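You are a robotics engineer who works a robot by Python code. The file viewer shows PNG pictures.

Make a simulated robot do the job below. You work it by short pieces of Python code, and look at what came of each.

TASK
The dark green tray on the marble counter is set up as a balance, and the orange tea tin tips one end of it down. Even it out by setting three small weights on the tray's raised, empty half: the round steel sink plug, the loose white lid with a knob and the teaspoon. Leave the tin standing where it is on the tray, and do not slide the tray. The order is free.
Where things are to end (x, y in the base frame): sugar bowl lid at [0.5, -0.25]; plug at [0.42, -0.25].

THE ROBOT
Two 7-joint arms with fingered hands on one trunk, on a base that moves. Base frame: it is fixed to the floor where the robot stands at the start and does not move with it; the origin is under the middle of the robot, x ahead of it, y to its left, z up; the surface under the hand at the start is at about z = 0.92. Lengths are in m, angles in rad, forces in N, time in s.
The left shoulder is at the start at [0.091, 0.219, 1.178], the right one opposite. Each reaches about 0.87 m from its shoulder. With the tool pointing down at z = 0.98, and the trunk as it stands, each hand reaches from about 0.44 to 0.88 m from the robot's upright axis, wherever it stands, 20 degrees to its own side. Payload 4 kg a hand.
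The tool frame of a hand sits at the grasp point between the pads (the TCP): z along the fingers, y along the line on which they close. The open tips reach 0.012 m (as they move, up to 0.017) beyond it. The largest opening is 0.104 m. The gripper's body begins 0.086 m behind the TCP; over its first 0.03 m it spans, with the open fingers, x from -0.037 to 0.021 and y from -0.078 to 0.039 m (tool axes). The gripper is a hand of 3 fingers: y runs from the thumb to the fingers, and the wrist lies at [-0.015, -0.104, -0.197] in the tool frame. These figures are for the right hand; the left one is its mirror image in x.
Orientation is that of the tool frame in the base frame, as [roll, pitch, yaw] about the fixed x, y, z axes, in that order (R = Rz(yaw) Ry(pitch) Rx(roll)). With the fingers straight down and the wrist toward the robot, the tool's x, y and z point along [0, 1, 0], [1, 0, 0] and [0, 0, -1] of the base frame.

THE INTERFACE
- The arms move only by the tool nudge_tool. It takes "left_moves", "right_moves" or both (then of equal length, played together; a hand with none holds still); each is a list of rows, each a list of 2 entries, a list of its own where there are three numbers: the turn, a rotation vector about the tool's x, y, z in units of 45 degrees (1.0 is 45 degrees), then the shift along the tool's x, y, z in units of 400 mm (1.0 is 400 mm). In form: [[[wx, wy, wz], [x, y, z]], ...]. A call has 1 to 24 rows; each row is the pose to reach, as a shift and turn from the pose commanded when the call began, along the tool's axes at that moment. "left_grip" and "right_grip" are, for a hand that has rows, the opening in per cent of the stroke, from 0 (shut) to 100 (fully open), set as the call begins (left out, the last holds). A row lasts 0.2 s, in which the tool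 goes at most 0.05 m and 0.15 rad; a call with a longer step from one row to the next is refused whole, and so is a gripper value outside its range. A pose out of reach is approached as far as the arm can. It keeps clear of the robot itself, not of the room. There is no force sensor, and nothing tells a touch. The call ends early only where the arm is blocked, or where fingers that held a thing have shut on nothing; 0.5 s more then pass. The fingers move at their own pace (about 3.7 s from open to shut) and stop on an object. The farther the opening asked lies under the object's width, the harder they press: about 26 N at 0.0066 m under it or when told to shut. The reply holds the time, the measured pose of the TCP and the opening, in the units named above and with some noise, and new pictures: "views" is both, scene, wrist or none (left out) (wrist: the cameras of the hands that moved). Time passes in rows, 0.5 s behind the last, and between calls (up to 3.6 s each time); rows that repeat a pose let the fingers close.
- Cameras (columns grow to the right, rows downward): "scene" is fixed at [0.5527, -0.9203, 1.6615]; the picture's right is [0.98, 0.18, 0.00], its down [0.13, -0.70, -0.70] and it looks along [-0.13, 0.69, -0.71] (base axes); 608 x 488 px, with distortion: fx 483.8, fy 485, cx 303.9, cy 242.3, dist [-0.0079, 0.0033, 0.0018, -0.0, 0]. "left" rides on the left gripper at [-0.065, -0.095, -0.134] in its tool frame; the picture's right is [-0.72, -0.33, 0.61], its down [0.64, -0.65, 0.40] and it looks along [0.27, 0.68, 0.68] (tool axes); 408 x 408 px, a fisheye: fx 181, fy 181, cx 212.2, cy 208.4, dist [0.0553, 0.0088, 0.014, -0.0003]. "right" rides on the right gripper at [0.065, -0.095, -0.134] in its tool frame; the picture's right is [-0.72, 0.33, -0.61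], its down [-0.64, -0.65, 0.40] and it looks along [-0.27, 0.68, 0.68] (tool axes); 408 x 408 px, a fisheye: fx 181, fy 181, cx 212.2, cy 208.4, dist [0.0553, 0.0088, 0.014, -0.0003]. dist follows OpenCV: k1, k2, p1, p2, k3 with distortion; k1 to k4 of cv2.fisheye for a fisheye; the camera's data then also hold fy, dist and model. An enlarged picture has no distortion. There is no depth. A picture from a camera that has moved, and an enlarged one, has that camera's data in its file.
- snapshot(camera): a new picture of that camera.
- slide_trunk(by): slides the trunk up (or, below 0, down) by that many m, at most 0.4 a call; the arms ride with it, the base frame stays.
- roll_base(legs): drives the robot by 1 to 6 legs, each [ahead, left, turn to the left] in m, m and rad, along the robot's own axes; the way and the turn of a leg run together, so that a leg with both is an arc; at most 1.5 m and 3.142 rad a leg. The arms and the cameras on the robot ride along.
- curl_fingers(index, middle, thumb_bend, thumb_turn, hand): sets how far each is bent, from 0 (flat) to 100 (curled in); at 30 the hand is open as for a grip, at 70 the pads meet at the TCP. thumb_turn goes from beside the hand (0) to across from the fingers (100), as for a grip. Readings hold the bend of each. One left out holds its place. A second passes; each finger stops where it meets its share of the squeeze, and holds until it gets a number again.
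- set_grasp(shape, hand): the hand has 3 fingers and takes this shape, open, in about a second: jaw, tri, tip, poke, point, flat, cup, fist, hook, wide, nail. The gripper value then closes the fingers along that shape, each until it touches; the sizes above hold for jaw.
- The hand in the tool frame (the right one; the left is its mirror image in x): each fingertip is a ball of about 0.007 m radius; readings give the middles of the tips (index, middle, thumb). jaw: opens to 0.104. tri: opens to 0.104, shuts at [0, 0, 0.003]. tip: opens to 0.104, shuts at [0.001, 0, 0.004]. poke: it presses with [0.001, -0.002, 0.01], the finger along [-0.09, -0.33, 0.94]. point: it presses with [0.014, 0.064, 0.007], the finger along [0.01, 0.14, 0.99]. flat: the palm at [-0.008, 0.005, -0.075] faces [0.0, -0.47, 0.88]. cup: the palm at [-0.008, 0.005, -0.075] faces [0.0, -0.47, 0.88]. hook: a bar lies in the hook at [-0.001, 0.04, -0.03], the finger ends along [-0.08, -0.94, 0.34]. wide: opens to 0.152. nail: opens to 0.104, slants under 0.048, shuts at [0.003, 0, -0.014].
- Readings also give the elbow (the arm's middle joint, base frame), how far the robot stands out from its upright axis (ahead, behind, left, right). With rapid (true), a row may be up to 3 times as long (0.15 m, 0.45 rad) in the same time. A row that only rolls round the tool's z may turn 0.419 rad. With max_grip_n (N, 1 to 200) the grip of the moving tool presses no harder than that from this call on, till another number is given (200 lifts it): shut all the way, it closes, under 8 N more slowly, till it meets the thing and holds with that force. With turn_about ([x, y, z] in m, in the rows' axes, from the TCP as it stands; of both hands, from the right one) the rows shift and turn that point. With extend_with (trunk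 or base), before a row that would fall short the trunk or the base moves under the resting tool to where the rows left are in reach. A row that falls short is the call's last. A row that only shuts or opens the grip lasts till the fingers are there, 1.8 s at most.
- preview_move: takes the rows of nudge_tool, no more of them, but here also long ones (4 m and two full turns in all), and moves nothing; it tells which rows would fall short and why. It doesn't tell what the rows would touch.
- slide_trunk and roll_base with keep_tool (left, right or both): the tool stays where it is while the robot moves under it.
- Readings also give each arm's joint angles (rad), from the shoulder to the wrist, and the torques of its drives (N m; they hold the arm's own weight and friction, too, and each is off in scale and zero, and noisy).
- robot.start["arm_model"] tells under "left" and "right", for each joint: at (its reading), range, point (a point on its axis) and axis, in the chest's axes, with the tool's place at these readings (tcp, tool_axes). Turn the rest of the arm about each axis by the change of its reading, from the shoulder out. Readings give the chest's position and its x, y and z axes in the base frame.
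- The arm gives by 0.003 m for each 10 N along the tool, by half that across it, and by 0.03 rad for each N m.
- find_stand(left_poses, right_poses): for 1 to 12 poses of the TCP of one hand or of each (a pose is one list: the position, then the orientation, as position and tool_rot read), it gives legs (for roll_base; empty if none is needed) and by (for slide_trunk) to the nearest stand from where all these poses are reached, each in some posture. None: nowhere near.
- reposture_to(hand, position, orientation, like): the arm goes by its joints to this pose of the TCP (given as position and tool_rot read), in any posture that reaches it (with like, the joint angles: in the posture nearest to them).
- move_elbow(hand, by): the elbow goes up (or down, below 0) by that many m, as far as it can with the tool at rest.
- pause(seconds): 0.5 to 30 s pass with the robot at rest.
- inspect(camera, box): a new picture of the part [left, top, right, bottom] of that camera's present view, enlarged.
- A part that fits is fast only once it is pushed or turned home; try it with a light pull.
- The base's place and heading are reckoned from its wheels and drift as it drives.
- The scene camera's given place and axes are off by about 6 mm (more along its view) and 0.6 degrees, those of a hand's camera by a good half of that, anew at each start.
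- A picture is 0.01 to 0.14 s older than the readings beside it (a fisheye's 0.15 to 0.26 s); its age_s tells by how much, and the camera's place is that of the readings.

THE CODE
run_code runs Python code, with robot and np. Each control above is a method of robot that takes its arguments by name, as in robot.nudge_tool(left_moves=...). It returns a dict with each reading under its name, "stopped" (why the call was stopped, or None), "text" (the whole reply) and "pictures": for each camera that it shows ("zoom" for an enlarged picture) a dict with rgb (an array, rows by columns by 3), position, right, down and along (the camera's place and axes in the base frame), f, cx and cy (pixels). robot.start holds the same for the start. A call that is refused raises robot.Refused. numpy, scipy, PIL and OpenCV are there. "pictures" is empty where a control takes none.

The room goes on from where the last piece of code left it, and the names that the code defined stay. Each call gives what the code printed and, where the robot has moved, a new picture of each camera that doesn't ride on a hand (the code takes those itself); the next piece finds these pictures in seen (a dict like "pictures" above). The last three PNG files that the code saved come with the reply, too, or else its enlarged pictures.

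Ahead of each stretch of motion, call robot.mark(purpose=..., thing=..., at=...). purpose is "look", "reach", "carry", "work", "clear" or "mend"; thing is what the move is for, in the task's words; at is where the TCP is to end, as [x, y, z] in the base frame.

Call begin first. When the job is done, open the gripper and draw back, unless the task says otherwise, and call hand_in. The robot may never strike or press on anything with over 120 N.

Request:
begin()

```text
The code runs in /workdir/runs/start0.
t: 0.0
left_position: [0.6058, -0.0918, 1.1972]
left_tool_rot: [-3.14, -0.002, 1.569]
left_gripper_width: 0.1037
left_shape: jaw
left_bend: [30.0, 30.0, 30.0, 97.0]
left_fingertips: [[-0.006, 0.058, 0.0034], [0.0111, 0.0583, 0.0041], [-0.0002, -0.0584, 0.0023]]
left_joint angles: [1.6, 0.19, -0.536, 1.292, 0.637, -1.976, 0.939]
left_joint torques: [15.83, 6.42, 5.23, 1.84, -0.26, 0.4, -0.15]
left_elbow: [0.4063, 0.1625, 1.1961]
right_position: [0.397, -0.4661, 1.1453]
right_tool_rot: [-3.14, -0.003, 1.571]
right_gripper_width: 0.1035
right_shape: jaw
right_bend: [30.0, 30.0, 30.0, 97.0]
right_fingertips: [[0.0057, 0.0583, 0.0035], [-0.0109, 0.059, 0.0047], [-0.0003, -0.0594, 0.0027]]
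right_joint angles: [0.71, 2.566, -0.815, 2.079, -0.716, 0.731, 2.998]
right_joint torques: [1.34, 8.44, 6.0, -4.74, 0.13, -0.52, -0.08]
right_elbow: [-0.0229, -0.4274, 1.3856]
trunk travel left (down, up): [-0.572, 0.368]
robot x, y, heading: [-0.0043, 0.0016, 0.003]
stands out: [0.681, 0.307, 0.311, 0.526]
chest position: [0.0025, -0.0016, 1.156]
chest axes: [[1.0, 0.0, -0.002], [0.0, 1.0, 0.0021], [0.002, -0.0021, 1.0]]
at 0 s; pictures: scene
```

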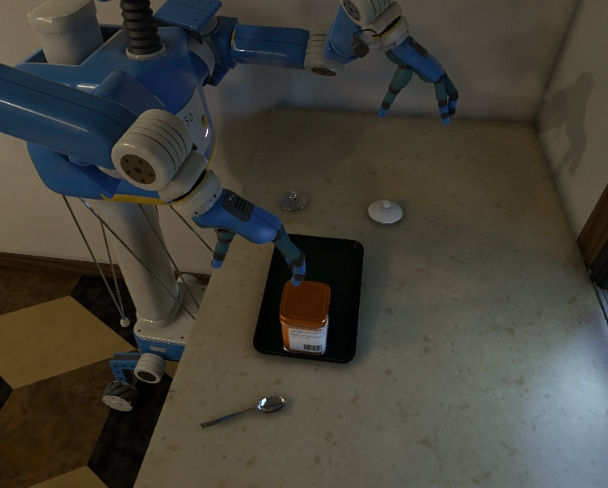

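```python
from PIL import Image
print(robot.start.keys())
print(robot.start['arm_model'])
sc=robot.start['pictures']['scene']
print({k:v for k,v in sc.items() if k!='rgb'})
def save(p,name,s=1):
    im=Image.fromarray(np.asarray(p['rgb']).astype(np.uint8))
    if s!=1: im=im.resize((int(im.width*s),int(im.height*s)),Image.LANCZOS)
    im.save(name)
r=robot.inspect(camera='scene',box=[240,170,420,380]); z1=r['pictures']['zoom']; save(z1,'a.png')
print({k:v for k,v in z1.items() if k!='rgb'}, z1['rgb'].shape)
L0=robot.snapshot(camera='left')['pictures']['left']; save(L0,'l.png',2)
R0=robot.snapshot(camera='right')['pictures']['right']; save(R0,'r.png',2)
print({k:v for k,v in L0.items() if k!='rgb'})
```

```text
dict_keys(['stopped', 'text', 't', 'left_position', 'left_tool_rot', 'left_gripper_width', 'left_shape', 'left_bend', 'left_fingertips', 'left_joint angles', 'left_joint torques', 'left_elbow', 'right_position', 'right_tool_rot', 'right_gripper_width', 'right_shape', 'right_bend', 'right_fingertips', 'right_joint angles', 'right_joint torques', 'right_elbow', 'trunk travel left (down, up)', 'robot x, y, heading', 'stands out', 'chest position', 'chest axes', 'pictures', 'arm_model'])
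{'left': {'at': [1.60047, 0.19094, -0.53617, 1.29189, 0.63617, -1.97589, 0.93934], 'range': [[-1.15192, 2.96706], [-0.40143, 2.56563], [-2.56563, 2.56563], [0.03491, 2.51327], [-2.86234, 2.86234], [-2.00713, 2.00713], [-3.00197, 3.00197]], 'point': [[0.0676, 0.1574, 0.0007], [0.0883, 0.2211, 0.0209], [0.1837, 0.2103, 0.0208], [0.4038, 0.1629, 0.0405], [0.453, 0.09, 0.1009], [0.4953, -0.071, 0.2411], [0.5285, -0.0711, 0.1972]], 'axis': [[0.0006, -0.9559, -0.2935], [-0.0316, -0.2934, 0.9555], [-0.9936, 0.1127, 0.0017], [-0.0769, -0.6662, -0.7418], [-0.1942, 0.7398, -0.6442], [-0.6429, -0.592, -0.486], [-0.6044, 0.0023, 0.7967]], 'slides': [False, False, False, False, False, False, False], 'tcp': [0.6003, -0.0866, 0.0442], 'tool_axes': [[-0.0003, 1.0, -0.0031], [1.0, 0.0003, 0.0032], [0.0032, -0.0031, -1.0]]}, 'right': {'at': [0.71017, 2.56546, -0.81455, 2.07869, -0.71576, 0.73094, 2.99848], 'range': [[-1.15192, 2.96706], [-0.40143, 2.56563], [-2.56563, 2.56563], [0.03491, 2.51327], [-2.86234, 2.86234], [-2.00713, 2.00713], [-3.00197, 3.00197]], 'point': [[0.0676, -0.1526, 0.0013], [0.0811, -0.2211, 0.0063], [0.0409, -0.2777, 0.0726], [-0.0263, -0.4228, 0.2323], [0.0756, -0.4544, 0.2329], [0.288, -0.4753, 0.1907], [0.3212, -0.4754, 0.1469]], 'axis': [[-0.0006, -0.9547, 0.2975], [-0.757, -0.1939, -0.624], [-0.4187, -0.5891, 0.6911], [0.2065, 0.6793, 0.7042], [0.9763, -0.0958, -0.1939], [0.1137, 0.99, 0.0832], [0.6041, -0.0024, -0.7969]], 'slides': [False, False, False, False, False, False, False], 'tcp': [0.393, -0.4608, -0.0062], 'tool_axes': [[0.0, 1.0, -0.003], [1.0, 0.0, 0.0029], [0.0029, -0.003, -1.0]]}}
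{'position': array([ 0.5527, -0.9203,  1.6615]), 'right': array([0.984 , 0.1782, 0.    ]), 'down': array([ 0.1269, -0.7007, -0.7021]), 'along': array([-0.1251,  0.6909, -0.7121]), 'f': 483.8, 'cx': 303.9, 'cy': 242.3, 'fy': 485.0, 'dist': array([-0.0079,  0.0033,  0.0018, -0.    ,  0.    ]), 'model': 'radial', 'age_s': 0.042}
{'position': array([ 0.5527, -0.9203,  1.6615]), 'right': array([0.984 , 0.1782, 0.    ]), 'down': array([ 0.1269, -0.7007, -0.7021]), 'along': array([-0.1251,  0.6909, -0.7121]), 'f': 1123.4, 'cx': 243.2, 'cy': 167.7, 'age_s': 0.042} (486, 608, 3)
{'position': array([ 0.5103, -0.1575,  1.3312]), 'right': array([-0.3257, -0.7193, -0.6136]), 'down': array([-0.6528,  0.6405, -0.4044]), 'along': array([ 0.6839,  0.2689, -0.6782]), 'f': 181.0, 'cx': 212.2, 'cy': 208.4, 'fy': 181.0, 'dist': array([ 0.0553,  0.0088,  0.014 , -0.0003]), 'model': 'fisheye', 'age_s': 0.226}
at 0 s; pictures: a.png, l.png, r.png
```

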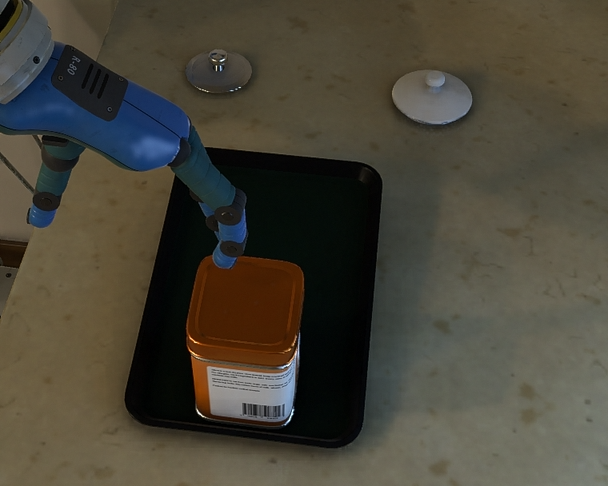

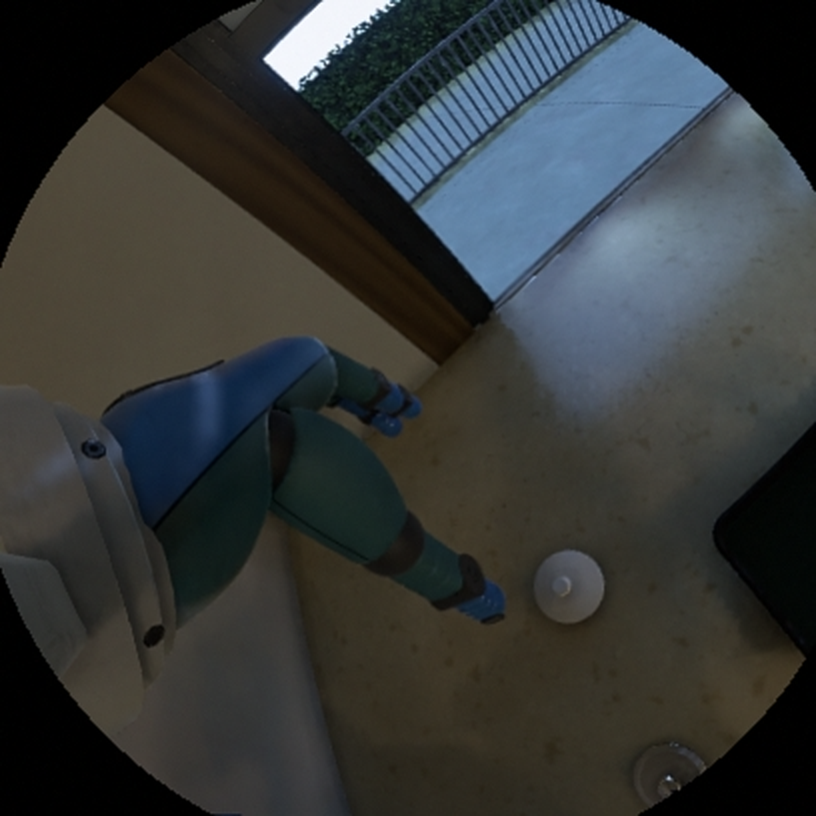

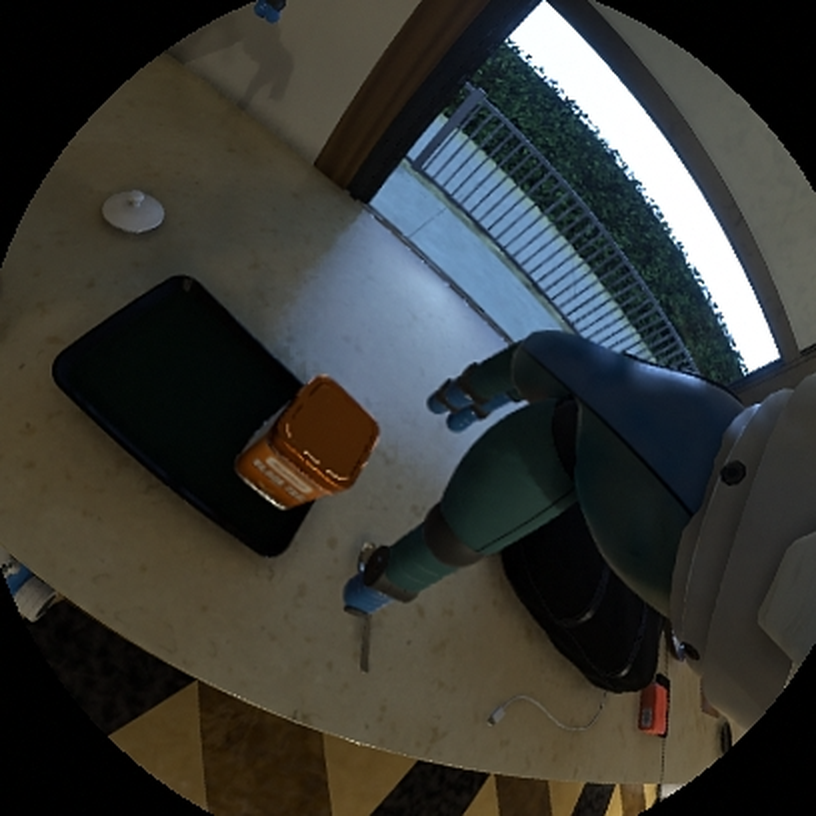

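```python
Z={}
def zoom(cam,box,name,gain=1):
    p=robot.inspect(camera=cam,box=box)['pictures']['zoom']; Z[name]=p
    a=np.asarray(p['rgb']).astype(float)
    if gain!=1: a=255*(a/255)**(1/gain)
    Image.fromarray(a.clip(0,255).astype(np.uint8)).save(name+'.png')
    print(name,p['rgb'].shape,p['f'],p['cx'],p['cy'])
    return p
zoom('scene',[262,175,326,226],'s_plug',1.4)
zoom('scene',[353,185,417,236],'s_lid',1.4)
zoom('scene',[190,368,300,456],'s_spoon',1.4)
```

```text
s_plug (486, 608, 3) 4595.9 398.1 639.7
s_lid (486, 608, 3) 4590.2 -466.1 544.8
s_spoon (486, 608, 3) 2673.0 629.3 -691.2
at 0 s; pictures: s_plug.png, s_lid.png, s_spoon.png
```

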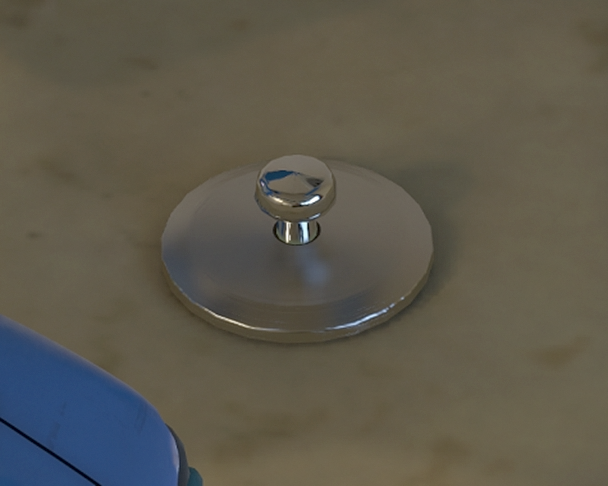

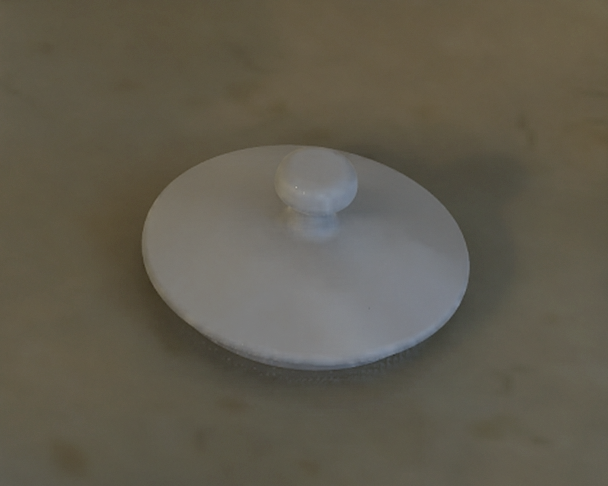

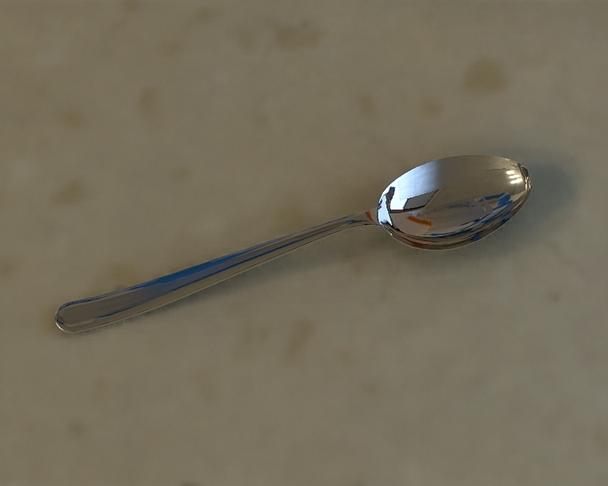

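```python
zoom('scene',[235,222,385,372],'s_tray',2.0)
zoom('right',[15,120,200,290],'r_tray',2.0)
zoom('left',[250,260,320,330],'l_lid',1.4)
```

```text
s_tray (486, 608, 3) 1572.9 284.1 65.9
r_tray (408, 408, 3) 245.2 424.4 212.3
l_lid (408, 408, 3) 722.6 -149.9 -213.5
at 0 s; pictures: s_tray.png, r_tray.png, l_lid.png
```

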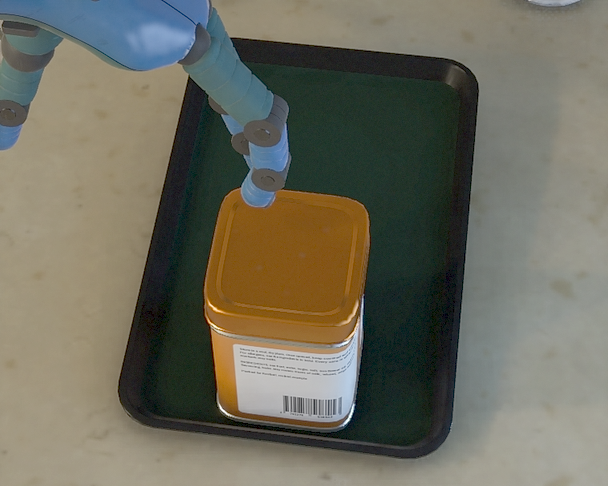

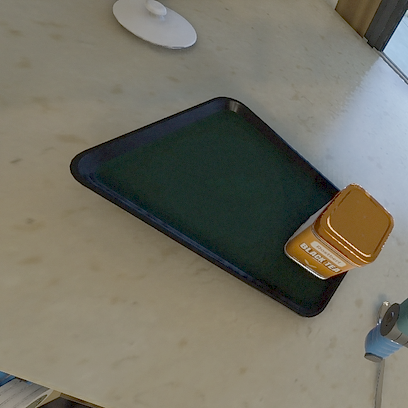

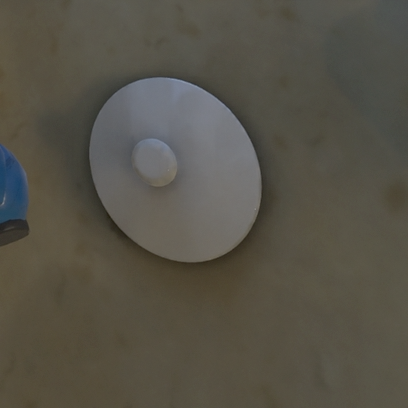

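```python
zoom('left',[300,345,368,408],'l_plug',1.4)
zoom('right',[35,75,103,135],'r_lid',1.4)
zoom('right',[145,262,225,342],'r_spoon',1.4)
for k in Z: print(k,{a:b for a,b in Z[k].items() if a!='rgb'})
```

```text
l_plug (408, 408, 3) 267.8 -166.4 -166.4
r_lid (408, 408, 3) 456.3 730.1 586.9
r_spoon (408, 408, 3) 675.9 330.0 -205.5
s_plug {'position': array([ 0.5527, -0.9203,  1.6615]), 'right': array([0.984 , 0.1782, 0.    ]), 'down': array([ 0.1269, -0.7007, -0.7021]), 'along': array([-0.1251,  0.6909, -0.7121]), 'f': 4595.9, 'cx': 398.1, 'cy': 639.7, 'age_s': 0.042}
s_lid {'position': array([ 0.5527, -0.9203,  1.6615]), 'right': array([0.984 , 0.1782, 0.    ]), 'down': array([ 0.1269, -0.7007, -0.7021]), 'along': array([-0.1251,  0.6909, -0.7121]), 'f': 4590.2, 'cx': -466.1, 'cy': 544.8, 'age_s': 0.042}
s_spoon {'position': array([ 0.5527, -0.9203,  1.6615]), 'right': array([0.984 , 0.1782, 0.    ]), 'down': array([ 0.1269, -0.7007, -0.7021]), 'along': array([-0.1251,  0.6909, -0.7121]), 'f': 2673.0, 'cx': 629.3, 'cy': -691.2, 'age_s': 0.042}
s_tray {'position': array([ 0.5527, -0.9203,  1.6615]), 'right': array([0.984 , 0.1782, 0.    ]), 'down': array([ 0.1269, -0.7007, -0.7021]), 'along': array([-0.1251,  0.6909, -0.7121]), 'f': 1572.9, 'cx': 284.1, 'cy': 65.9, 'age_s': 0.042}
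r_tray {'position': array([ 0.3037, -0.401 ,  1.2795]), 'right': array([ 0.3255, -0.721 ,  0.6118]), 'down': array([-0.6545, -0.6387, -0.4044]), 'along': array([ 0.6824, -0.2687, -0.6799]), 'f': 245.2, 'cx': 424.4, 'cy': 212.3, 'age_s': 0.228}
l_lid {'position': array([ 0.5103, -0.1575,  1.3312]), 'right': array([-0.3257, -0.7193, -0.6136]), 'down': array([-0.6528,  0.6405, -0.4044]), 'along': array([ 0.6839,  0.2689, -0.6782]), 'f': 722.6, 'cx': -149.9, 'cy': -213.5, 'age_s': 0.226}
l_plug {'position': array([ 0.5103, -0.1575,  1.3312]), 'right': array([-0.3257, -0.7193, -0.6136]), 'down': array([-0.6528,  0.6405, -0.4044]), 'along': array([ 0.6839,  0.2689, -0.6782]), 'f': 267.8, 'cx': -166.4, 'cy': -166.4, 'age_s': 0.226}
r_lid {'position': array([ 0.3037, -0.401 ,  1.2795]), 'right': array([ 0.3255, -0.721 ,  0.6118]), 'down': array([-0.6545, -0.6387, -0.4044]), 'along': array([ 0.6824, -0.2687, -0.6799]), 'f': 456.3, 'cx': 730.1, 'cy': 586.9, 'age_s': 0.228}
r_spoon {'position': array([ 0.3037, -0.401 ,  1.2795]), 'right': array([ 0.3255, -0.721 ,  0.6118]), 'down': array([-0.6545, -0.6387, -0.4044]), 'along': array([ 0.6824, -0.2687, -0.6799]), 'f': 675.9, 'cx': 330.0, 'cy': -205.5, 'age_s': 0.228}
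at 0 s; pictures: l_plug.png, r_lid.png, r_spoon.png
```

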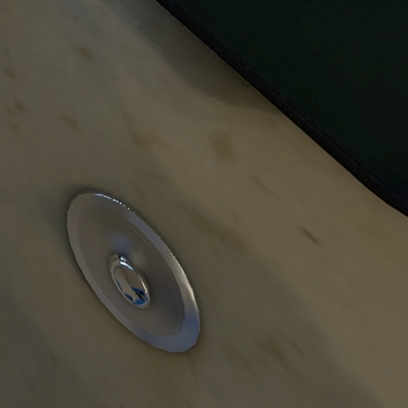

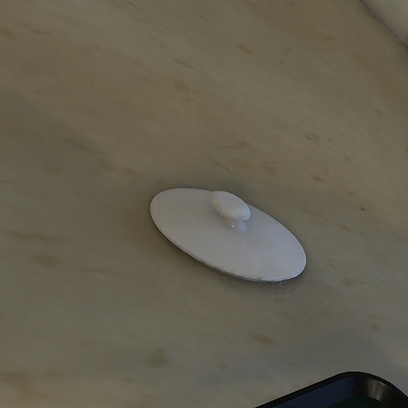

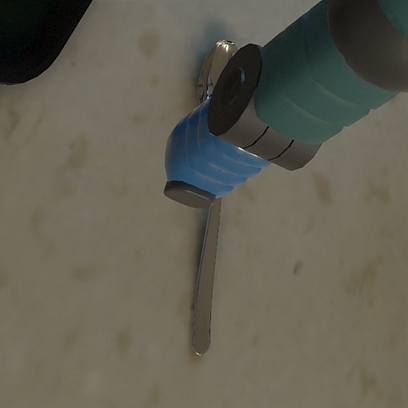

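```python
import cv2
from scipy.spatial.transform import Rotation as Rot
np.set_printoptions(precision=4,suppress=True)
def ray(p,u,v):
    if p.get('model')=='fisheye':
        K=np.array([[p['f'],0,p['cx']],[0,p['fy'],p['cy']],[0,0,1]])
        x,y=cv2.fisheye.undistortPoints(np.array([[[u,v]]],float),K,np.array(p['dist'],float))[0,0]
    elif p.get('model')=='radial':
        K=np.array([[p['f'],0,p['cx']],[0,p['fy'],p['cy']],[0,0,1]])
        x,y=cv2.undistortPoints(np.array([[[u,v]]],float),K,np.array(p['dist'],float))[0,0]
    else:
        x=(u-p['cx'])/p['f']; y=(v-p['cy'])/p['f']
    d=x*np.array(p['right'])+y*np.array(p['down'])+np.array(p['along'])
    return np.array(p['position']),d/np.linalg.norm(d)
def onz(p,u,v,z):
    o,d=ray(p,u,v); return o+d*(z-o[2])/d[2]
def tri(*obs):
    A=np.zeros((3,3));b=np.zeros(3);rs=[ray(*o) for o in obs]
    for o,d in rs:
        M=np.eye(3)-np.outer(d,d);A+=M;b+=M@o
    X=np.linalg.solve(A,b)
    return X,np.array([np.linalg.norm(np.cross(X-o,d)) for o,d in rs])
def proj(p,X):
    d=np.array(X)-np.array(p['position']); c=np.array([d@p['right'],d@p['down'],d@p['along']])
    if p.get('model')=='fisheye':
        r=np.hypot(c[0],c[1]); th=np.arctan2(r,c[2]); k=p['dist']
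        td=th*(1+k[0]*th**2+k[1]*th**4+k[2]*th**6+k[3]*th**8)
        return np.array([p['cx']+p['f']*td*c[0]/r,p['cy']+p['fy']*td*c[1]/r])
    return np.array([p['cx']+p['f']*c[0]/c[2],p['cy']+p.get('fy',p['f'])*c[1]/c[2]])
print('lid knob top',tri((Z['s_lid'],316,165),(Z['l_lid'],151,160),(Z['r_lid'],229,201)))
print('lid knob top',tri((Z['s_lid'],316,165),(Z['l_lid'],151,160)))
print('lid centre',tri((Z['s_lid'],306,255),(Z['l_lid'],175,169),(Z['r_lid'],228,234)))
print('plug knob top',tri((Z['s_plug'],296,176),(Z['l_plug'],130,287)))
print('plug centre',tri((Z['s_plug'],297,247),(Z['l_plug'],132,270)))
print('spoon end',tri((Z['s_spoon'],56,319),(Z['r_spoon'],200,355)))
print('spoon tip',tri((Z['s_spoon'],529,178),(Z['r_spoon'],227,41)))
print('tray far right',tri((Z['s_tray'],471,66),(Z['r_tray'],227,97)))
print('tray near left',tri((Z['s_tray'],126,414),(Z['r_tray'],312,317)))
print('tin top',tri((Z['s_tray'],287,256),(Z['r_tray'],359,222)))
```

```text
lid knob top (array([ 0.5863, -0.0577,  0.9458]), array([0.0066, 0.0051, 0.0066]))
lid knob top (array([ 0.5862, -0.0521,  0.9321]), array([0.0023, 0.0023]))
lid centre (array([ 0.585 , -0.057 ,  0.9175]), array([0.0082, 0.0067, 0.008 ]))
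plug knob top (array([ 0.3629, -0.049 ,  0.9274]), array([0.0068, 0.0068]))
plug centre (array([ 0.3626, -0.0519,  0.9071]), array([0.0077, 0.0077]))
spoon end (array([ 0.3293, -0.6197,  0.9039]), array([0., 0.]))
spoon tip (array([ 0.4582, -0.557 ,  0.9148]), array([0.0017, 0.0017]))
tray far right (array([ 0.5461, -0.1991,  0.9469]), array([0.005, 0.005]))
tray near left (array([ 0.3847, -0.4707,  0.9102]), array([0.002, 0.002]))
tin top (array([ 0.4688, -0.4331,  1.0256]), array([0.0035, 0.0035]))
at 0 s; pictures: none, as the robot has not moved
```

```python
st=robot.start
def Rm(rpy): return Rot.from_euler('xyz',rpy).as_matrix()
def tips(r,h):
    return np.array(r[h+'_position'])+np.array(r[h+'_fingertips'])@Rm(r[h+'_tool_rot']).T
from PIL import ImageDraw
def mark(name,pts,s=1,gain=1.4,out=None,rad=None):
    p=Z[name]; a=255*(np.asarray(p['rgb']).astype(float)/255)**(1/gain)
    im=Image.fromarray(a.astype(np.uint8)); im=im.resize((im.width*s,im.height*s),Image.LANCZOS); d=ImageDraw.Draw(im)
    for X in pts:
        u,v=(proj(p,X)+0.5)*s-0.5
        d.line([u-3,v,u+3,v],fill='red');d.line([u,v-3,u,v+3],fill='red')
        if rad:
            rr=rad*p['f']*s/((np.array(X)-p['position'])@p['along']); d.ellipse([u-rr,v-rr,u+rr,v+rr],outline='yellow')
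    im.save((out or name)+'.png')
zoom('scene',[368,70,468,150],'s_lh'); mark('s_lh',tips(st,'left'),rad=0.007)
zoom('scene',[205,220,315,308],'s_rh'); mark('s_rh',tips(st,'right'),rad=0.007)
for h,n in (('left','s_lh'),('right','s_rh')): print([proj(Z[n],X) for X in tips(st,h)])
```

```text
s_lh (486, 608, 3) 2928.8 -388.5 1044.7
s_rh (486, 608, 3) 2673.0 546.6 124.0
[array([455.9188, 273.3599]), array([455.3991, 246.5119]), array([ 72.2449, 224.1654])]
[array([493.5656, 239.712 ]), array([483.955 , 290.3398]), array([ 54.2114, 195.2066])]
at 0 s; pictures: s_lh.png, s_rh.png
```

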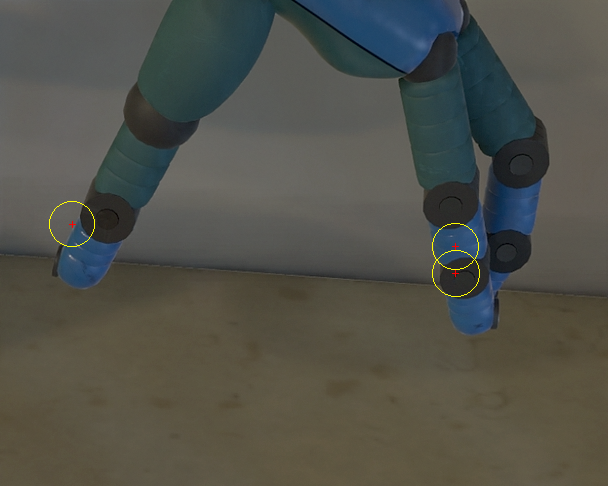

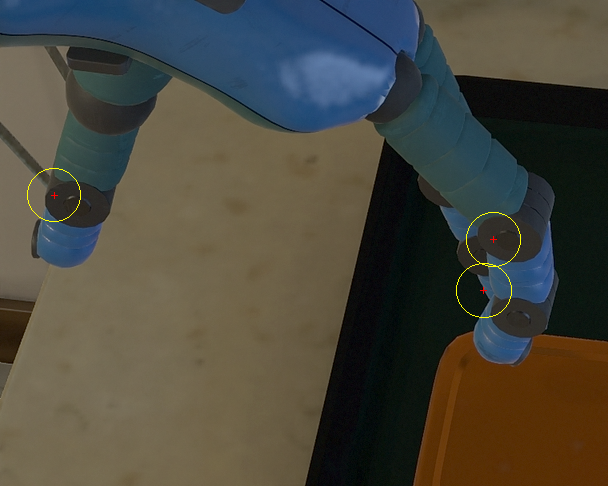

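```python
zoom('left',[170,175,230,235],'l_f'); mark('l_f',tips(st,'left'),s=2,rad=0.007,gain=1.8)
zoom('left',[210,268,270,328],'l_t'); mark('l_t',tips(st,'left'),s=2,rad=0.007,gain=1.8)
zoom('right',[200,175,260,235],'r_f'); mark('r_f',tips(st,'right'),s=2,rad=0.007,gain=1.8)
zoom('right',[155,265,215,325],'r_t'); mark('r_t',tips(st,'right'),s=2,rad=0.007,gain=1.8)
def cat(names,out):
    ims=[Image.open(n+'.png') for n in names]; W=sum(i.width for i in ims);H=max(i.height for i in ims)
    o=Image.new('RGB',(W,H));x=0
    for i in ims:o.paste(i,(x,0));x+=i.width
    o.save(out+'.png')
import os
cat(['l_f','l_t'],'lc');cat(['r_f','r_t'],'rc')
for n in ['l_f','l_t','r_f','r_t']: os.remove(n+'.png')
```

```text
l_f (408, 408, 3) 1201.6 287.7 227.3
l_t (408, 408, 3) 935.4 35.1 -317.8
r_f (408, 408, 3) 1196.9 81.8 227.2
r_t (408, 408, 3) 951.2 370.7 -306.2
at 0 s; pictures: lc.png, rc.png
```

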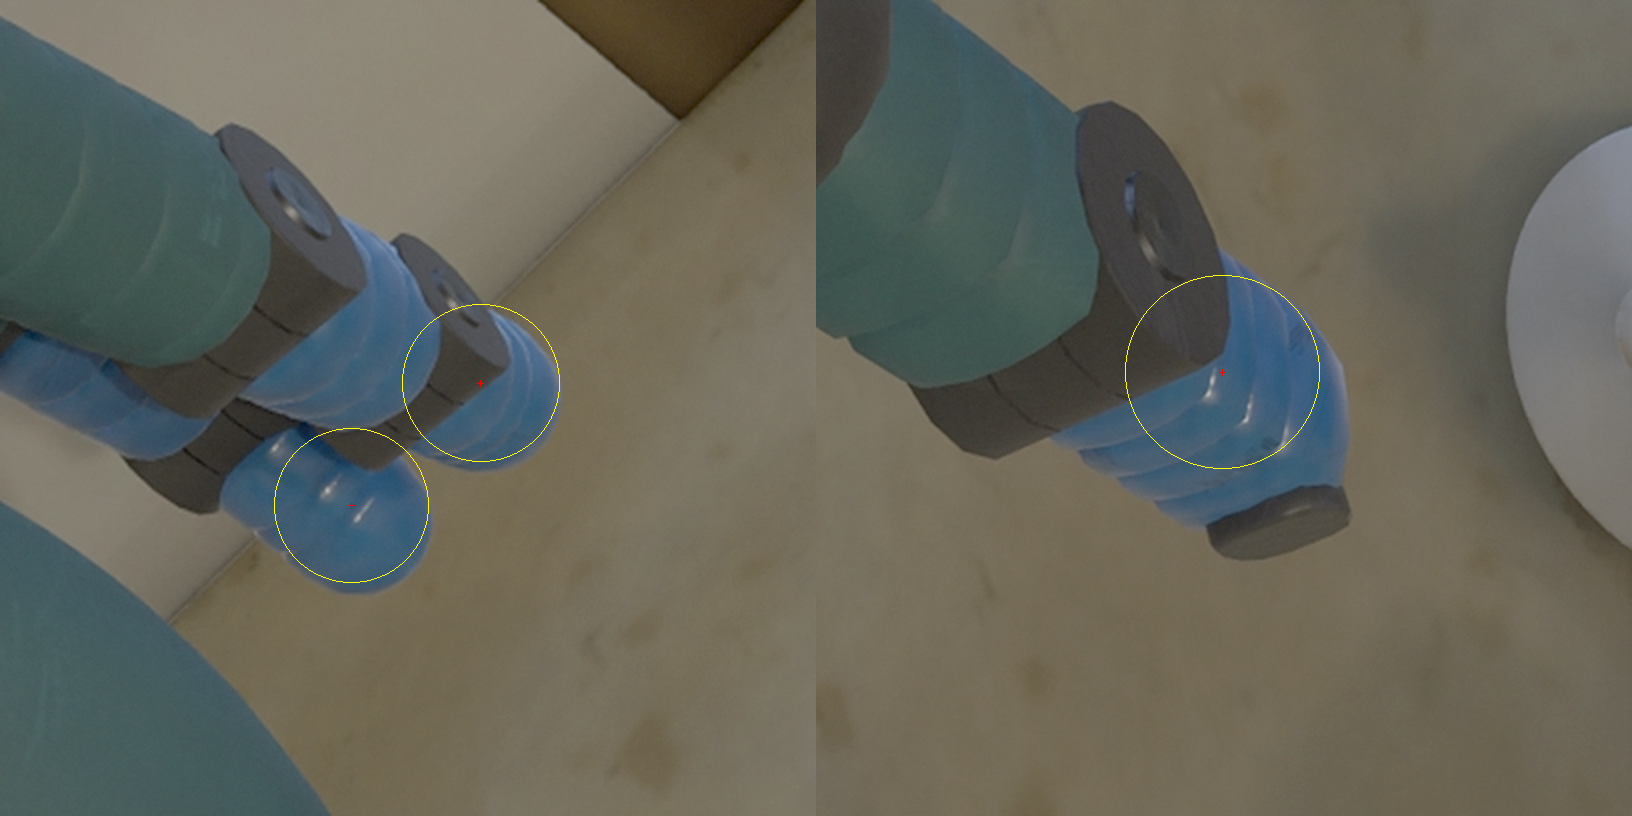

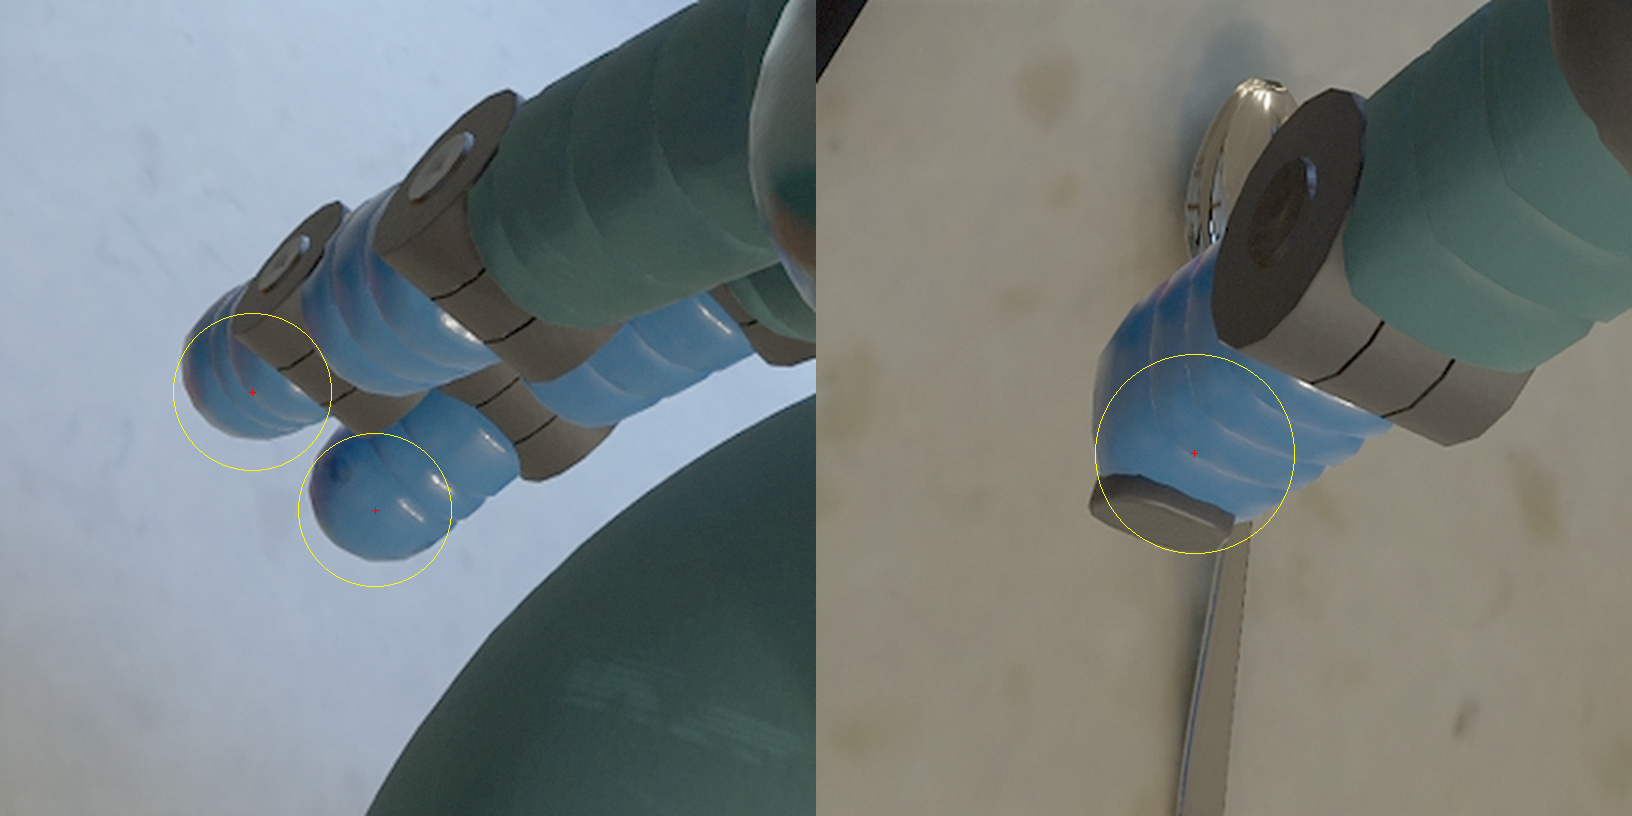

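```python
import time
def tiles(cam,u0,v0,u1,v1,w,h):
    out=[]
    for u in np.arange(u0,u1-w*0.2,w*0.85):
        for v in np.arange(v0,v1-h*0.2,h*0.85):
            W,H=(608,488) if cam=='scene' else (408,408)
            uu=int(min(u,W-w));vv=int(min(v,H-h))
            try: out.append(robot.inspect(camera=cam,box=[uu,vv,uu+w,vv+h])['pictures']['zoom'])
            except robot.Refused as e: print('ref',uu,vv,e)
    return out
t0=time.time()
TS=tiles('scene',170,130,540,488,150,120)
TL=tiles('left',190,190,400,400,80,80)
TR=tiles('right',10,60,260,370,80,80)
print(len(TS),len(TL),len(TR),time.time()-t0)
def ortho(T,z,x0=0.26,x1=0.9,y0=-0.75,y1=0.2,res=0.001,corr=None):
    xs=np.arange(x0,x1,res);ys=np.arange(y1,y0,-res);X,Y=np.meshgrid(xs,ys)
    P=np.stack([X,Y,np.full_like(X,z)],-1);acc=np.zeros(X.shape+(3,));ws=np.zeros(X.shape)
    for p in T:
        if corr: p=corr(p)
        d=P-p['position'];c=d@p['along'];u=p['cx']+p['f']*(d@p['right'])/c;v=p['cy']+p['f']*(d@p['down'])/c
        H,W=p['rgb'].shape[:2]
        w=np.clip(np.minimum(np.minimum(u,W-1-u),np.minimum(v,H-1-v)),0,60)*(c>0.01)
        im=cv2.remap(np.asarray(p['rgb']).astype(np.float32),u.astype(np.float32),v.astype(np.float32),cv2.INTER_LINEAR)
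        acc+=im*w[...,None];ws+=w
    return (acc/np.maximum(ws,1e-6)[...,None])
OS,OL,OR=[ortho(T,0.915) for T in (TS,TL,TR)]
Image.fromarray((255*(np.hstack([OS,OL,OR])/255)**0.7).astype(np.uint8)).save('o.png')
```

```text
12 9 20 31.044270515441895
at 0 s; pictures: o.png
```

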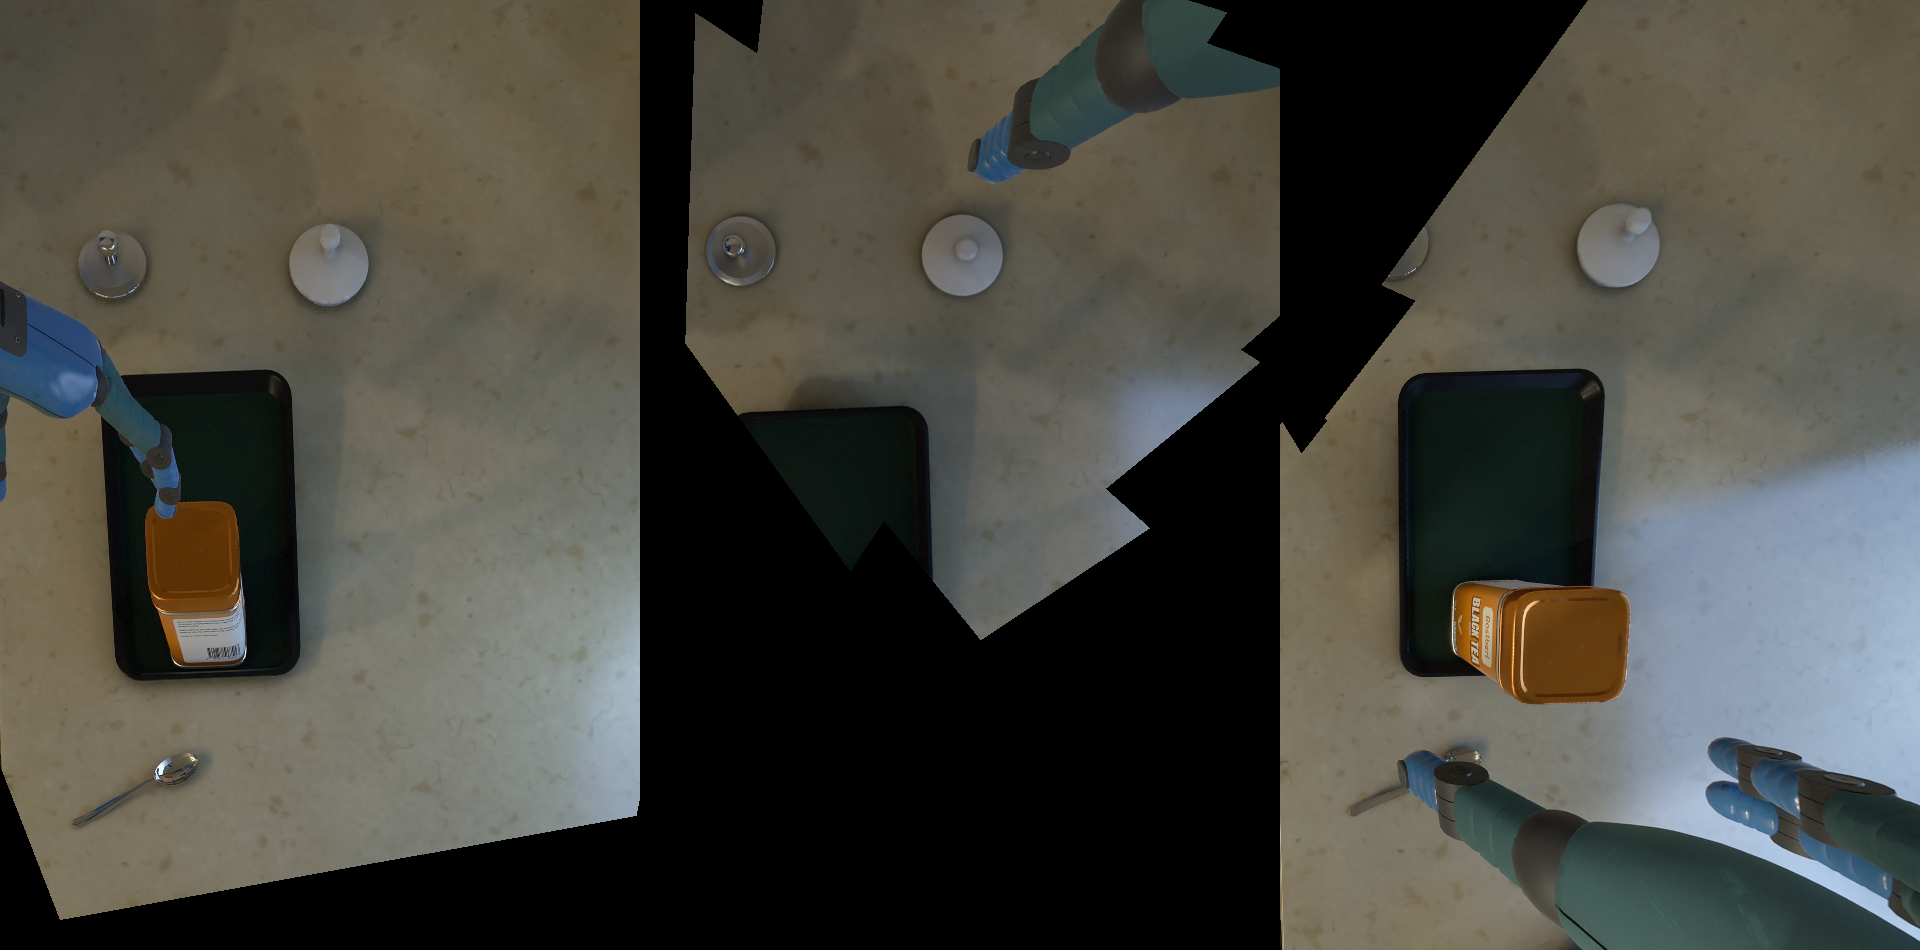

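```python
from scipy.optimize import least_squares
def hp(O):
    g=np.log(O[...,2].astype(np.float32)+O[...,1].astype(np.float32)+10)
    return cv2.GaussianBlur(g,(0,0),1.3)-cv2.GaussianBlur(g,(0,0),7)
def match(A,B,z,x0=0.26,y1=0.2,res=0.001,h=24,s=30,step=25,thr=0.6):
    a,b=hp(A),hp(B);out=[]
    for i in range(h+s,a.shape[0]-h-s,step):
        for j in range(h+s,a.shape[1]-h-s,step):
            t=a[i-h:i+h+1,j-h:j+h+1]
            if np.abs(t).max()>0.22 or t.std()<0.004 or A[i-h:i+h+1,j-h:j+h+1,0].min()<35: continue
            m=cv2.matchTemplate(b[i-h-s:i+h+s+1,j-h-s:j+h+s+1],t,cv2.TM_CCOEFF_NORMED)
            _,mx,_,(jj,ii)=cv2.minMaxLoc(m)
            if mx<thr or min(ii,jj)==0 or max(ii,jj)==2*s: continue
            di=0.5*(m[ii-1,jj]-m[ii+1,jj])/(m[ii-1,jj]-2*mx+m[ii+1,jj]);dj=0.5*(m[ii,jj-1]-m[ii,jj+1])/(m[ii,jj-1]-2*mx+m[ii,jj+1])
            out.append(([x0+j*res,y1-i*res,z],[x0+(j+jj+dj-s)*res,y1-(i+ii+di-s)*res,z]))
    return np.array(out)
M={('s','l'):match(OS,OL,0.915),('s','r'):match(OS,OR,0.915),('l','r'):match(OL,OR,0.915)}
print({k:len(v) for k,v in M.items()})
C={'s':TS[0]['position'],'l':TL[0]['position'],'r':TR[0]['position']}
tl,tr=tips(st,'left'),tips(st,'right')
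FO=[('s',Z['s_lh'],83,265,tl[2]),('s',Z['s_lh'],472,311,tl[0]),('s',Z['s_rh'],65,240,tr[2]),('s',Z['s_rh'],501,337,tr[1]),
    ('l',Z['l_f'],483/2,393/2,tl[0]),('l',Z['l_f'],357/2,519/2,tl[1]),('r',Z['r_f'],259/2,362/2,tr[0]),('r',Z['r_f'],384/2,486/2,tr[1])]
idx={'s':0,'l':6,'r':12}
def cr(x,k,d): 
    i=idx[k]; return C[k]+x[i:i+3],Rot.from_rotvec(x[i+3:i+6]).apply(d)
def resid(x):
    r=[]
    for (a,b),m in M.items():
        P=[]
        for k,q in ((a,m[:,0]),(b,m[:,1])):
            o,d=cr(x,k,q-C[k]);P.append(o+d*((x[18]-o[2])/d[:,2])[:,None])
        r.append(((P[0]-P[1])[:,:2]/0.001).ravel())
    for k,p,u,v,X in FO:
        o,d=cr(x,k,ray(p,u,v)[1]); r.append(np.cross(X-o,d)/0.0008)
    r.append(x[:18]/np.array([.007]*3+[.01]*3+([.003]*3+[.006]*3)*2))
    return np.concatenate(r)
x0=np.zeros(19);x0[18]=0.915
sol=least_squares(resid,x0,loss='soft_l1');XC=sol.x
print(XC[:18].reshape(3,6),XC[18]); rr=resid(XC);print(np.median(np.abs(rr)),rr[-18-24:])
print(np.sqrt(np.diag(np.linalg.inv(sol.jac.T@sol.jac))))
```

```text
{('s', 'l'): 204, ('s', 'r'): 318, ('l', 'r'): 143}
[[-0.0069  0.0091 -0.0024  0.0088  0.0024 -0.0028]
 [ 0.0004 -0.0001 -0.0006  0.0015 -0.0035 -0.0064]
 [-0.0037 -0.0003  0.0004 -0.0023 -0.0011  0.0051]] 0.9198196054352344
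0.16090668261828367 [-1.3737  0.5395  0.9477 -0.2757  0.2596  0.3838  0.895   0.0151 -0.3479
  0.5771 -0.0848 -0.1709 -0.5359  0.0011 -0.5988 -0.6821  0.43   -0.5207
  0.4111 -0.9543  0.8698 -0.1609 -0.8091  0.2592 -0.9872  1.2962 -0.3467
  0.876   0.2405 -0.2798  0.1401 -0.0248 -0.212   0.2486 -0.5839 -1.073
 -1.2218 -0.0984  0.1434 -0.386  -0.1904  0.8567]
[0.0013 0.0012 0.0011 0.0006 0.0006 0.0018 0.0006 0.0007 0.0005 0.0011
 0.0012 0.0018 0.0006 0.0007 0.0005 0.0005 0.0005 0.0018 0.0009]
at 0 s; pictures: none, as the robot has not moved
```

```python
ZC=XC[18]
def axes(p): return np.stack([p['right'],p['down'],p['along']],1)
CAL={}
for k,p in (('s',TS[0]),('l',TL[0]),('r',TR[0])):
    i=idx[k];A=axes(p); CAL[k]=(A.T@XC[i:i+3],A.T@XC[i+3:i+6])
def cor(p,k):
    A=axes(p);q=dict(p);q['position']=np.array(p['position'])+A@CAL[k][0]
    B=A@Rot.from_rotvec(CAL[k][1]).as_matrix();q['right'],q['down'],q['along']=B.T;return q
Zr=dict(Z)
Z={n:cor(p,n[0]) for n,p in Zr.items()}
def zoom(cam,box,name,gain=1.4,s=1):
    p=robot.inspect(camera=cam,box=[int(b) for b in box])['pictures']['zoom']; Zr[name]=p; Z[name]=cor(p,cam[0])
    a=255*(np.asarray(p['rgb']).astype(float)/255)**(1/gain)
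    im=Image.fromarray(a.clip(0,255).astype(np.uint8)); im.resize((im.width*s,im.height*s),Image.LANCZOS).save(name+'.png')
    return Z[name]
print('lid knob top',tri((Z['s_lid'],316,165),(Z['l_lid'],151,160),(Z['r_lid'],229,201)))
print('lid knob mid',tri((Z['s_lid'],316,181),(Z['l_lid'],155,162),(Z['r_lid'],230.5,206)))
print('lid centre',tri((Z['s_lid'],306,255),(Z['l_lid'],175,169),(Z['r_lid'],228,234)))
print('plug knob top',tri((Z['s_plug'],296,176),(Z['l_plug'],130,287)))
print('plug knob mid',tri((Z['s_plug'],296,188),(Z['l_plug'],129.5,281)))
print('plug centre',tri((Z['s_plug'],297,247),(Z['l_plug'],132,270)))
print('spoon end',tri((Z['s_spoon'],56,319),(Z['r_spoon'],200,355)))
print('spoon tip',tri((Z['s_spoon'],529,178),(Z['r_spoon'],227,41)))
print('tray far right',tri((Z['s_tray'],471,66),(Z['r_tray'],227,97)))
print('tray near left',tri((Z['s_tray'],126,414),(Z['r_tray'],312,317)))
print('tin top',tri((Z['s_tray'],287,256),(Z['r_tray'],359,222)))
TSc=[cor(p,'s') for p in TS];TLc=[cor(p,'l') for p in TL];TRc=[cor(p,'r') for p in TR]
def grid(O,x0,y1,res,step=0.02,g=0.55):
    im=Image.fromarray((255*(O/255)**g).astype(np.uint8));d=ImageDraw.Draw(im)
    for x in np.arange(np.ceil(x0/step)*step,x0+O.shape[1]*res,step):
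        d.text(((x-x0)/res+2,0),'%.2f'%x,fill='yellow')
        for y in np.arange(np.floor(y1/step)*step,y1-O.shape[0]*res,-step):
            u,v=(x-x0)/res,(y1-y)/res;d.line([u-2,v,u+2,v],fill='red');d.line([u,v-2,u,v+2],fill='red')
    for y in np.arange(np.floor(y1/step)*step,y1-O.shape[0]*res,-step): d.text((0,(y1-y)/res),'%.2f'%y,fill='yellow')
    return np.array(im)
Image.fromarray(np.hstack([grid(ortho(T,0.955,0.34,0.6,-0.5,-0.16,0.0005),0.34,-0.16,0.0005,g=0.45) for T in (TSc,TLc,TRc)])).save('o.png')
```

```text
lid knob top (array([ 0.5815, -0.0585,  0.9552]), array([0.0006, 0.0005, 0.0006]))
lid knob mid (array([ 0.5816, -0.0587,  0.9511]), array([0.0003, 0.0003, 0.    ]))
lid centre (array([ 0.5802, -0.0578,  0.9273]), array([0.002 , 0.0017, 0.0017]))
plug knob top (array([ 0.366 , -0.0511,  0.9451]), array([0.0006, 0.0006]))
plug knob mid (array([ 0.3665, -0.0521,  0.9419]), array([0.0002, 0.0002]))
plug centre (array([ 0.3656, -0.0539,  0.9252]), array([0.0015, 0.0015]))
spoon end (array([ 0.3262, -0.6105,  0.922 ]), array([0.0004, 0.0004]))
spoon tip (array([ 0.4509, -0.5498,  0.9312]), array([0.0002, 0.0002]))
tray far right (array([ 0.5377, -0.2002,  0.9592]), array([0.0008, 0.0008]))
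tray near left (array([ 0.3794, -0.4667,  0.9301]), array([0.0003, 0.0003]))
tin top (array([ 0.4609, -0.4297,  1.0382]), array([0., 0.]))
at 0 s; pictures: o.png
```

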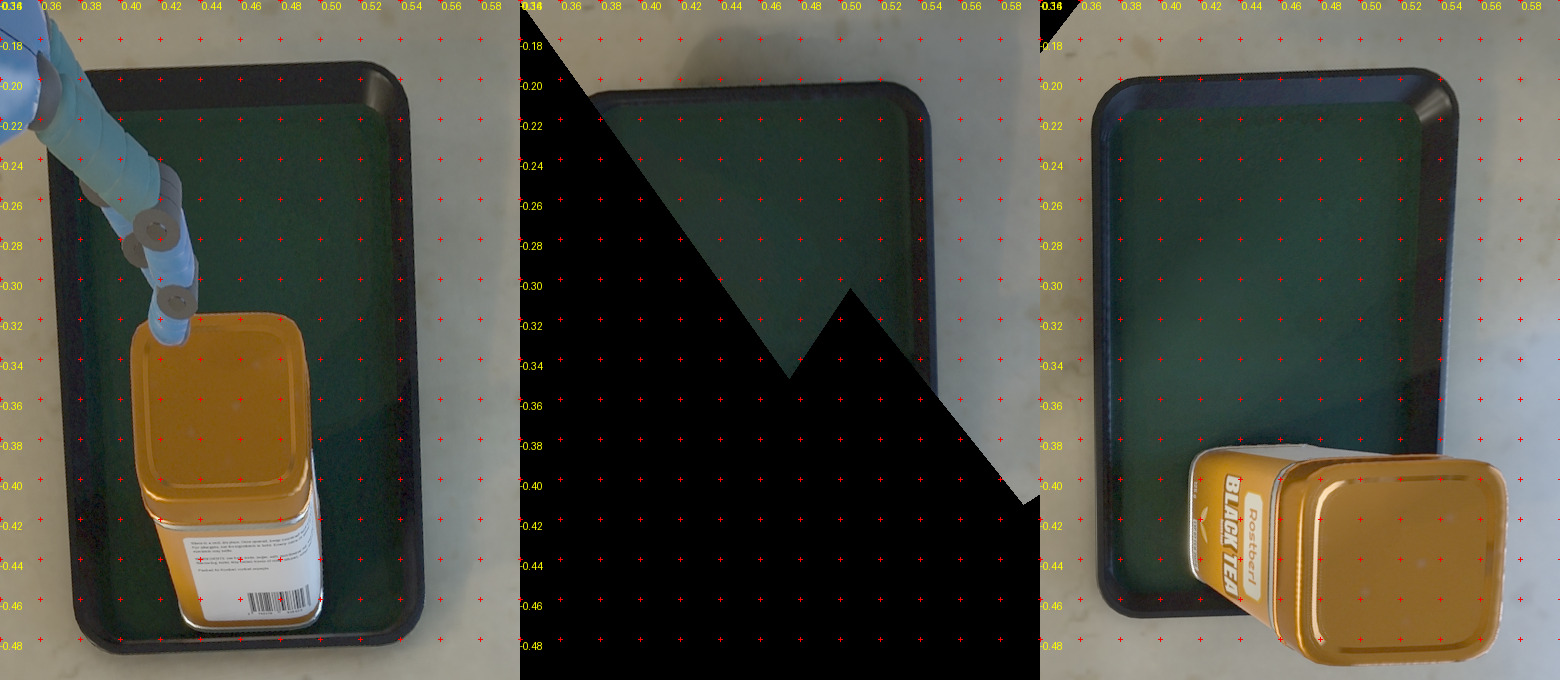

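```python
AM=st['arm_model']
def fk(h,q,full=False):
    m=AM[h];R=np.eye(3);t=np.zeros(3);pts=[]
    for a,p,ax,qq in zip(m['at'],m['point'],m['axis'],q):
        p=np.array(p);ax=np.array(ax);ax=ax/np.linalg.norm(ax)
        pts.append(R@p+t)
        Ri=Rot.from_rotvec(ax*(qq-a)).as_matrix()
        t=t+R@(p-Ri@p);R=R@Ri
    cp=np.array(st['chest position']);CA=np.array(st['chest axes']).T
    pos=cp+CA@(R@np.array(m['tcp'])+t);RR=CA@R@np.array(m['tool_axes']).T
    return (pos,RR,[cp+CA@p for p in pts]) if full else (pos,RR)
for h in ('left','right'): print(fk(h,st[h+'_joint angles'])[0],st[h+'_position'])
def Rdown(deg):
    a=np.radians(deg);y=np.array([np.cos(a),np.sin(a),0]);z=np.array([0,0,-1.]);return np.stack([np.cross(y,z),y,z],1)
CMD={h:(np.array(st[h+'_position']),Rm(st[h+'_tool_rot'])) for h in ('left','right')}
def rows(h,poses):
    p0,R0=CMD[h]
    return [[(Rot.from_matrix(R0.T@R).as_rotvec()/(np.pi/4)).tolist(),(R0.T@(np.array(p)-p0)/0.4).tolist()] for p,R in poses]
def prev(h,poses):
    r=robot.preview_move(**{h+'_moves':rows(h,poses)});print(r['text']);return r
r=prev('right',[([0.395,-0.577,1.0],Rdown(-64)),([0.395,-0.577,0.915],Rdown(-64)),([0.395,-0.577,1.08],Rdown(-64)),([0.45,-0.305,1.08],Rdown(-88)),([0.45,-0.305,0.935],Rdown(-88))])
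print(r.keys())
r=prev('left',[([0.5815,-0.0587,1.0],Rdown(-45)),([0.5815,-0.0587,0.95],Rdown(-45)),([0.495,-0.25,1.02],Rdown(-45)),([0.495,-0.25,0.97],Rdown(-45)),([0.366,-0.052,1.02],Rdown(-60)),([0.366,-0.052,0.944],Rdown(-60)),([0.42,-0.25,1.0],Rdown(-60)),([0.42,-0.25,0.95],Rdown(-60))])
```

```text
[ 0.6025 -0.0887  1.1984] [0.6058, -0.0918, 1.1972]
[ 0.3952 -0.4626  1.1479] [0.397, -0.4661, 1.1453]
right hand would fall short: row 1, 2, 3, 4, 5 (row 1: joint 2, 7 at its end (1 is at the shoulder); short by 0.179 m and 1.1 rad; another posture of the arm reaches the last pose; with extend_with the robot looks for a place from which the rows are in reach)
right fingertips at the last pose, as now bent (base frame): [[0.458, -0.362, 0.934], [0.441, -0.363, 0.933], [0.448, -0.245, 0.935]]
dict_keys(['stopped', 'text', 'right hand would fall short', 'right fingertips at the last pose, as now bent (base frame)', 'pictures'])
every row is in reach
left fingertips at the last pose, as now bent (base frame): [[0.443, -0.303, 0.948], [0.458, -0.295, 0.947], [0.389, -0.198, 0.949]]
at 0 s; pictures: scene
```

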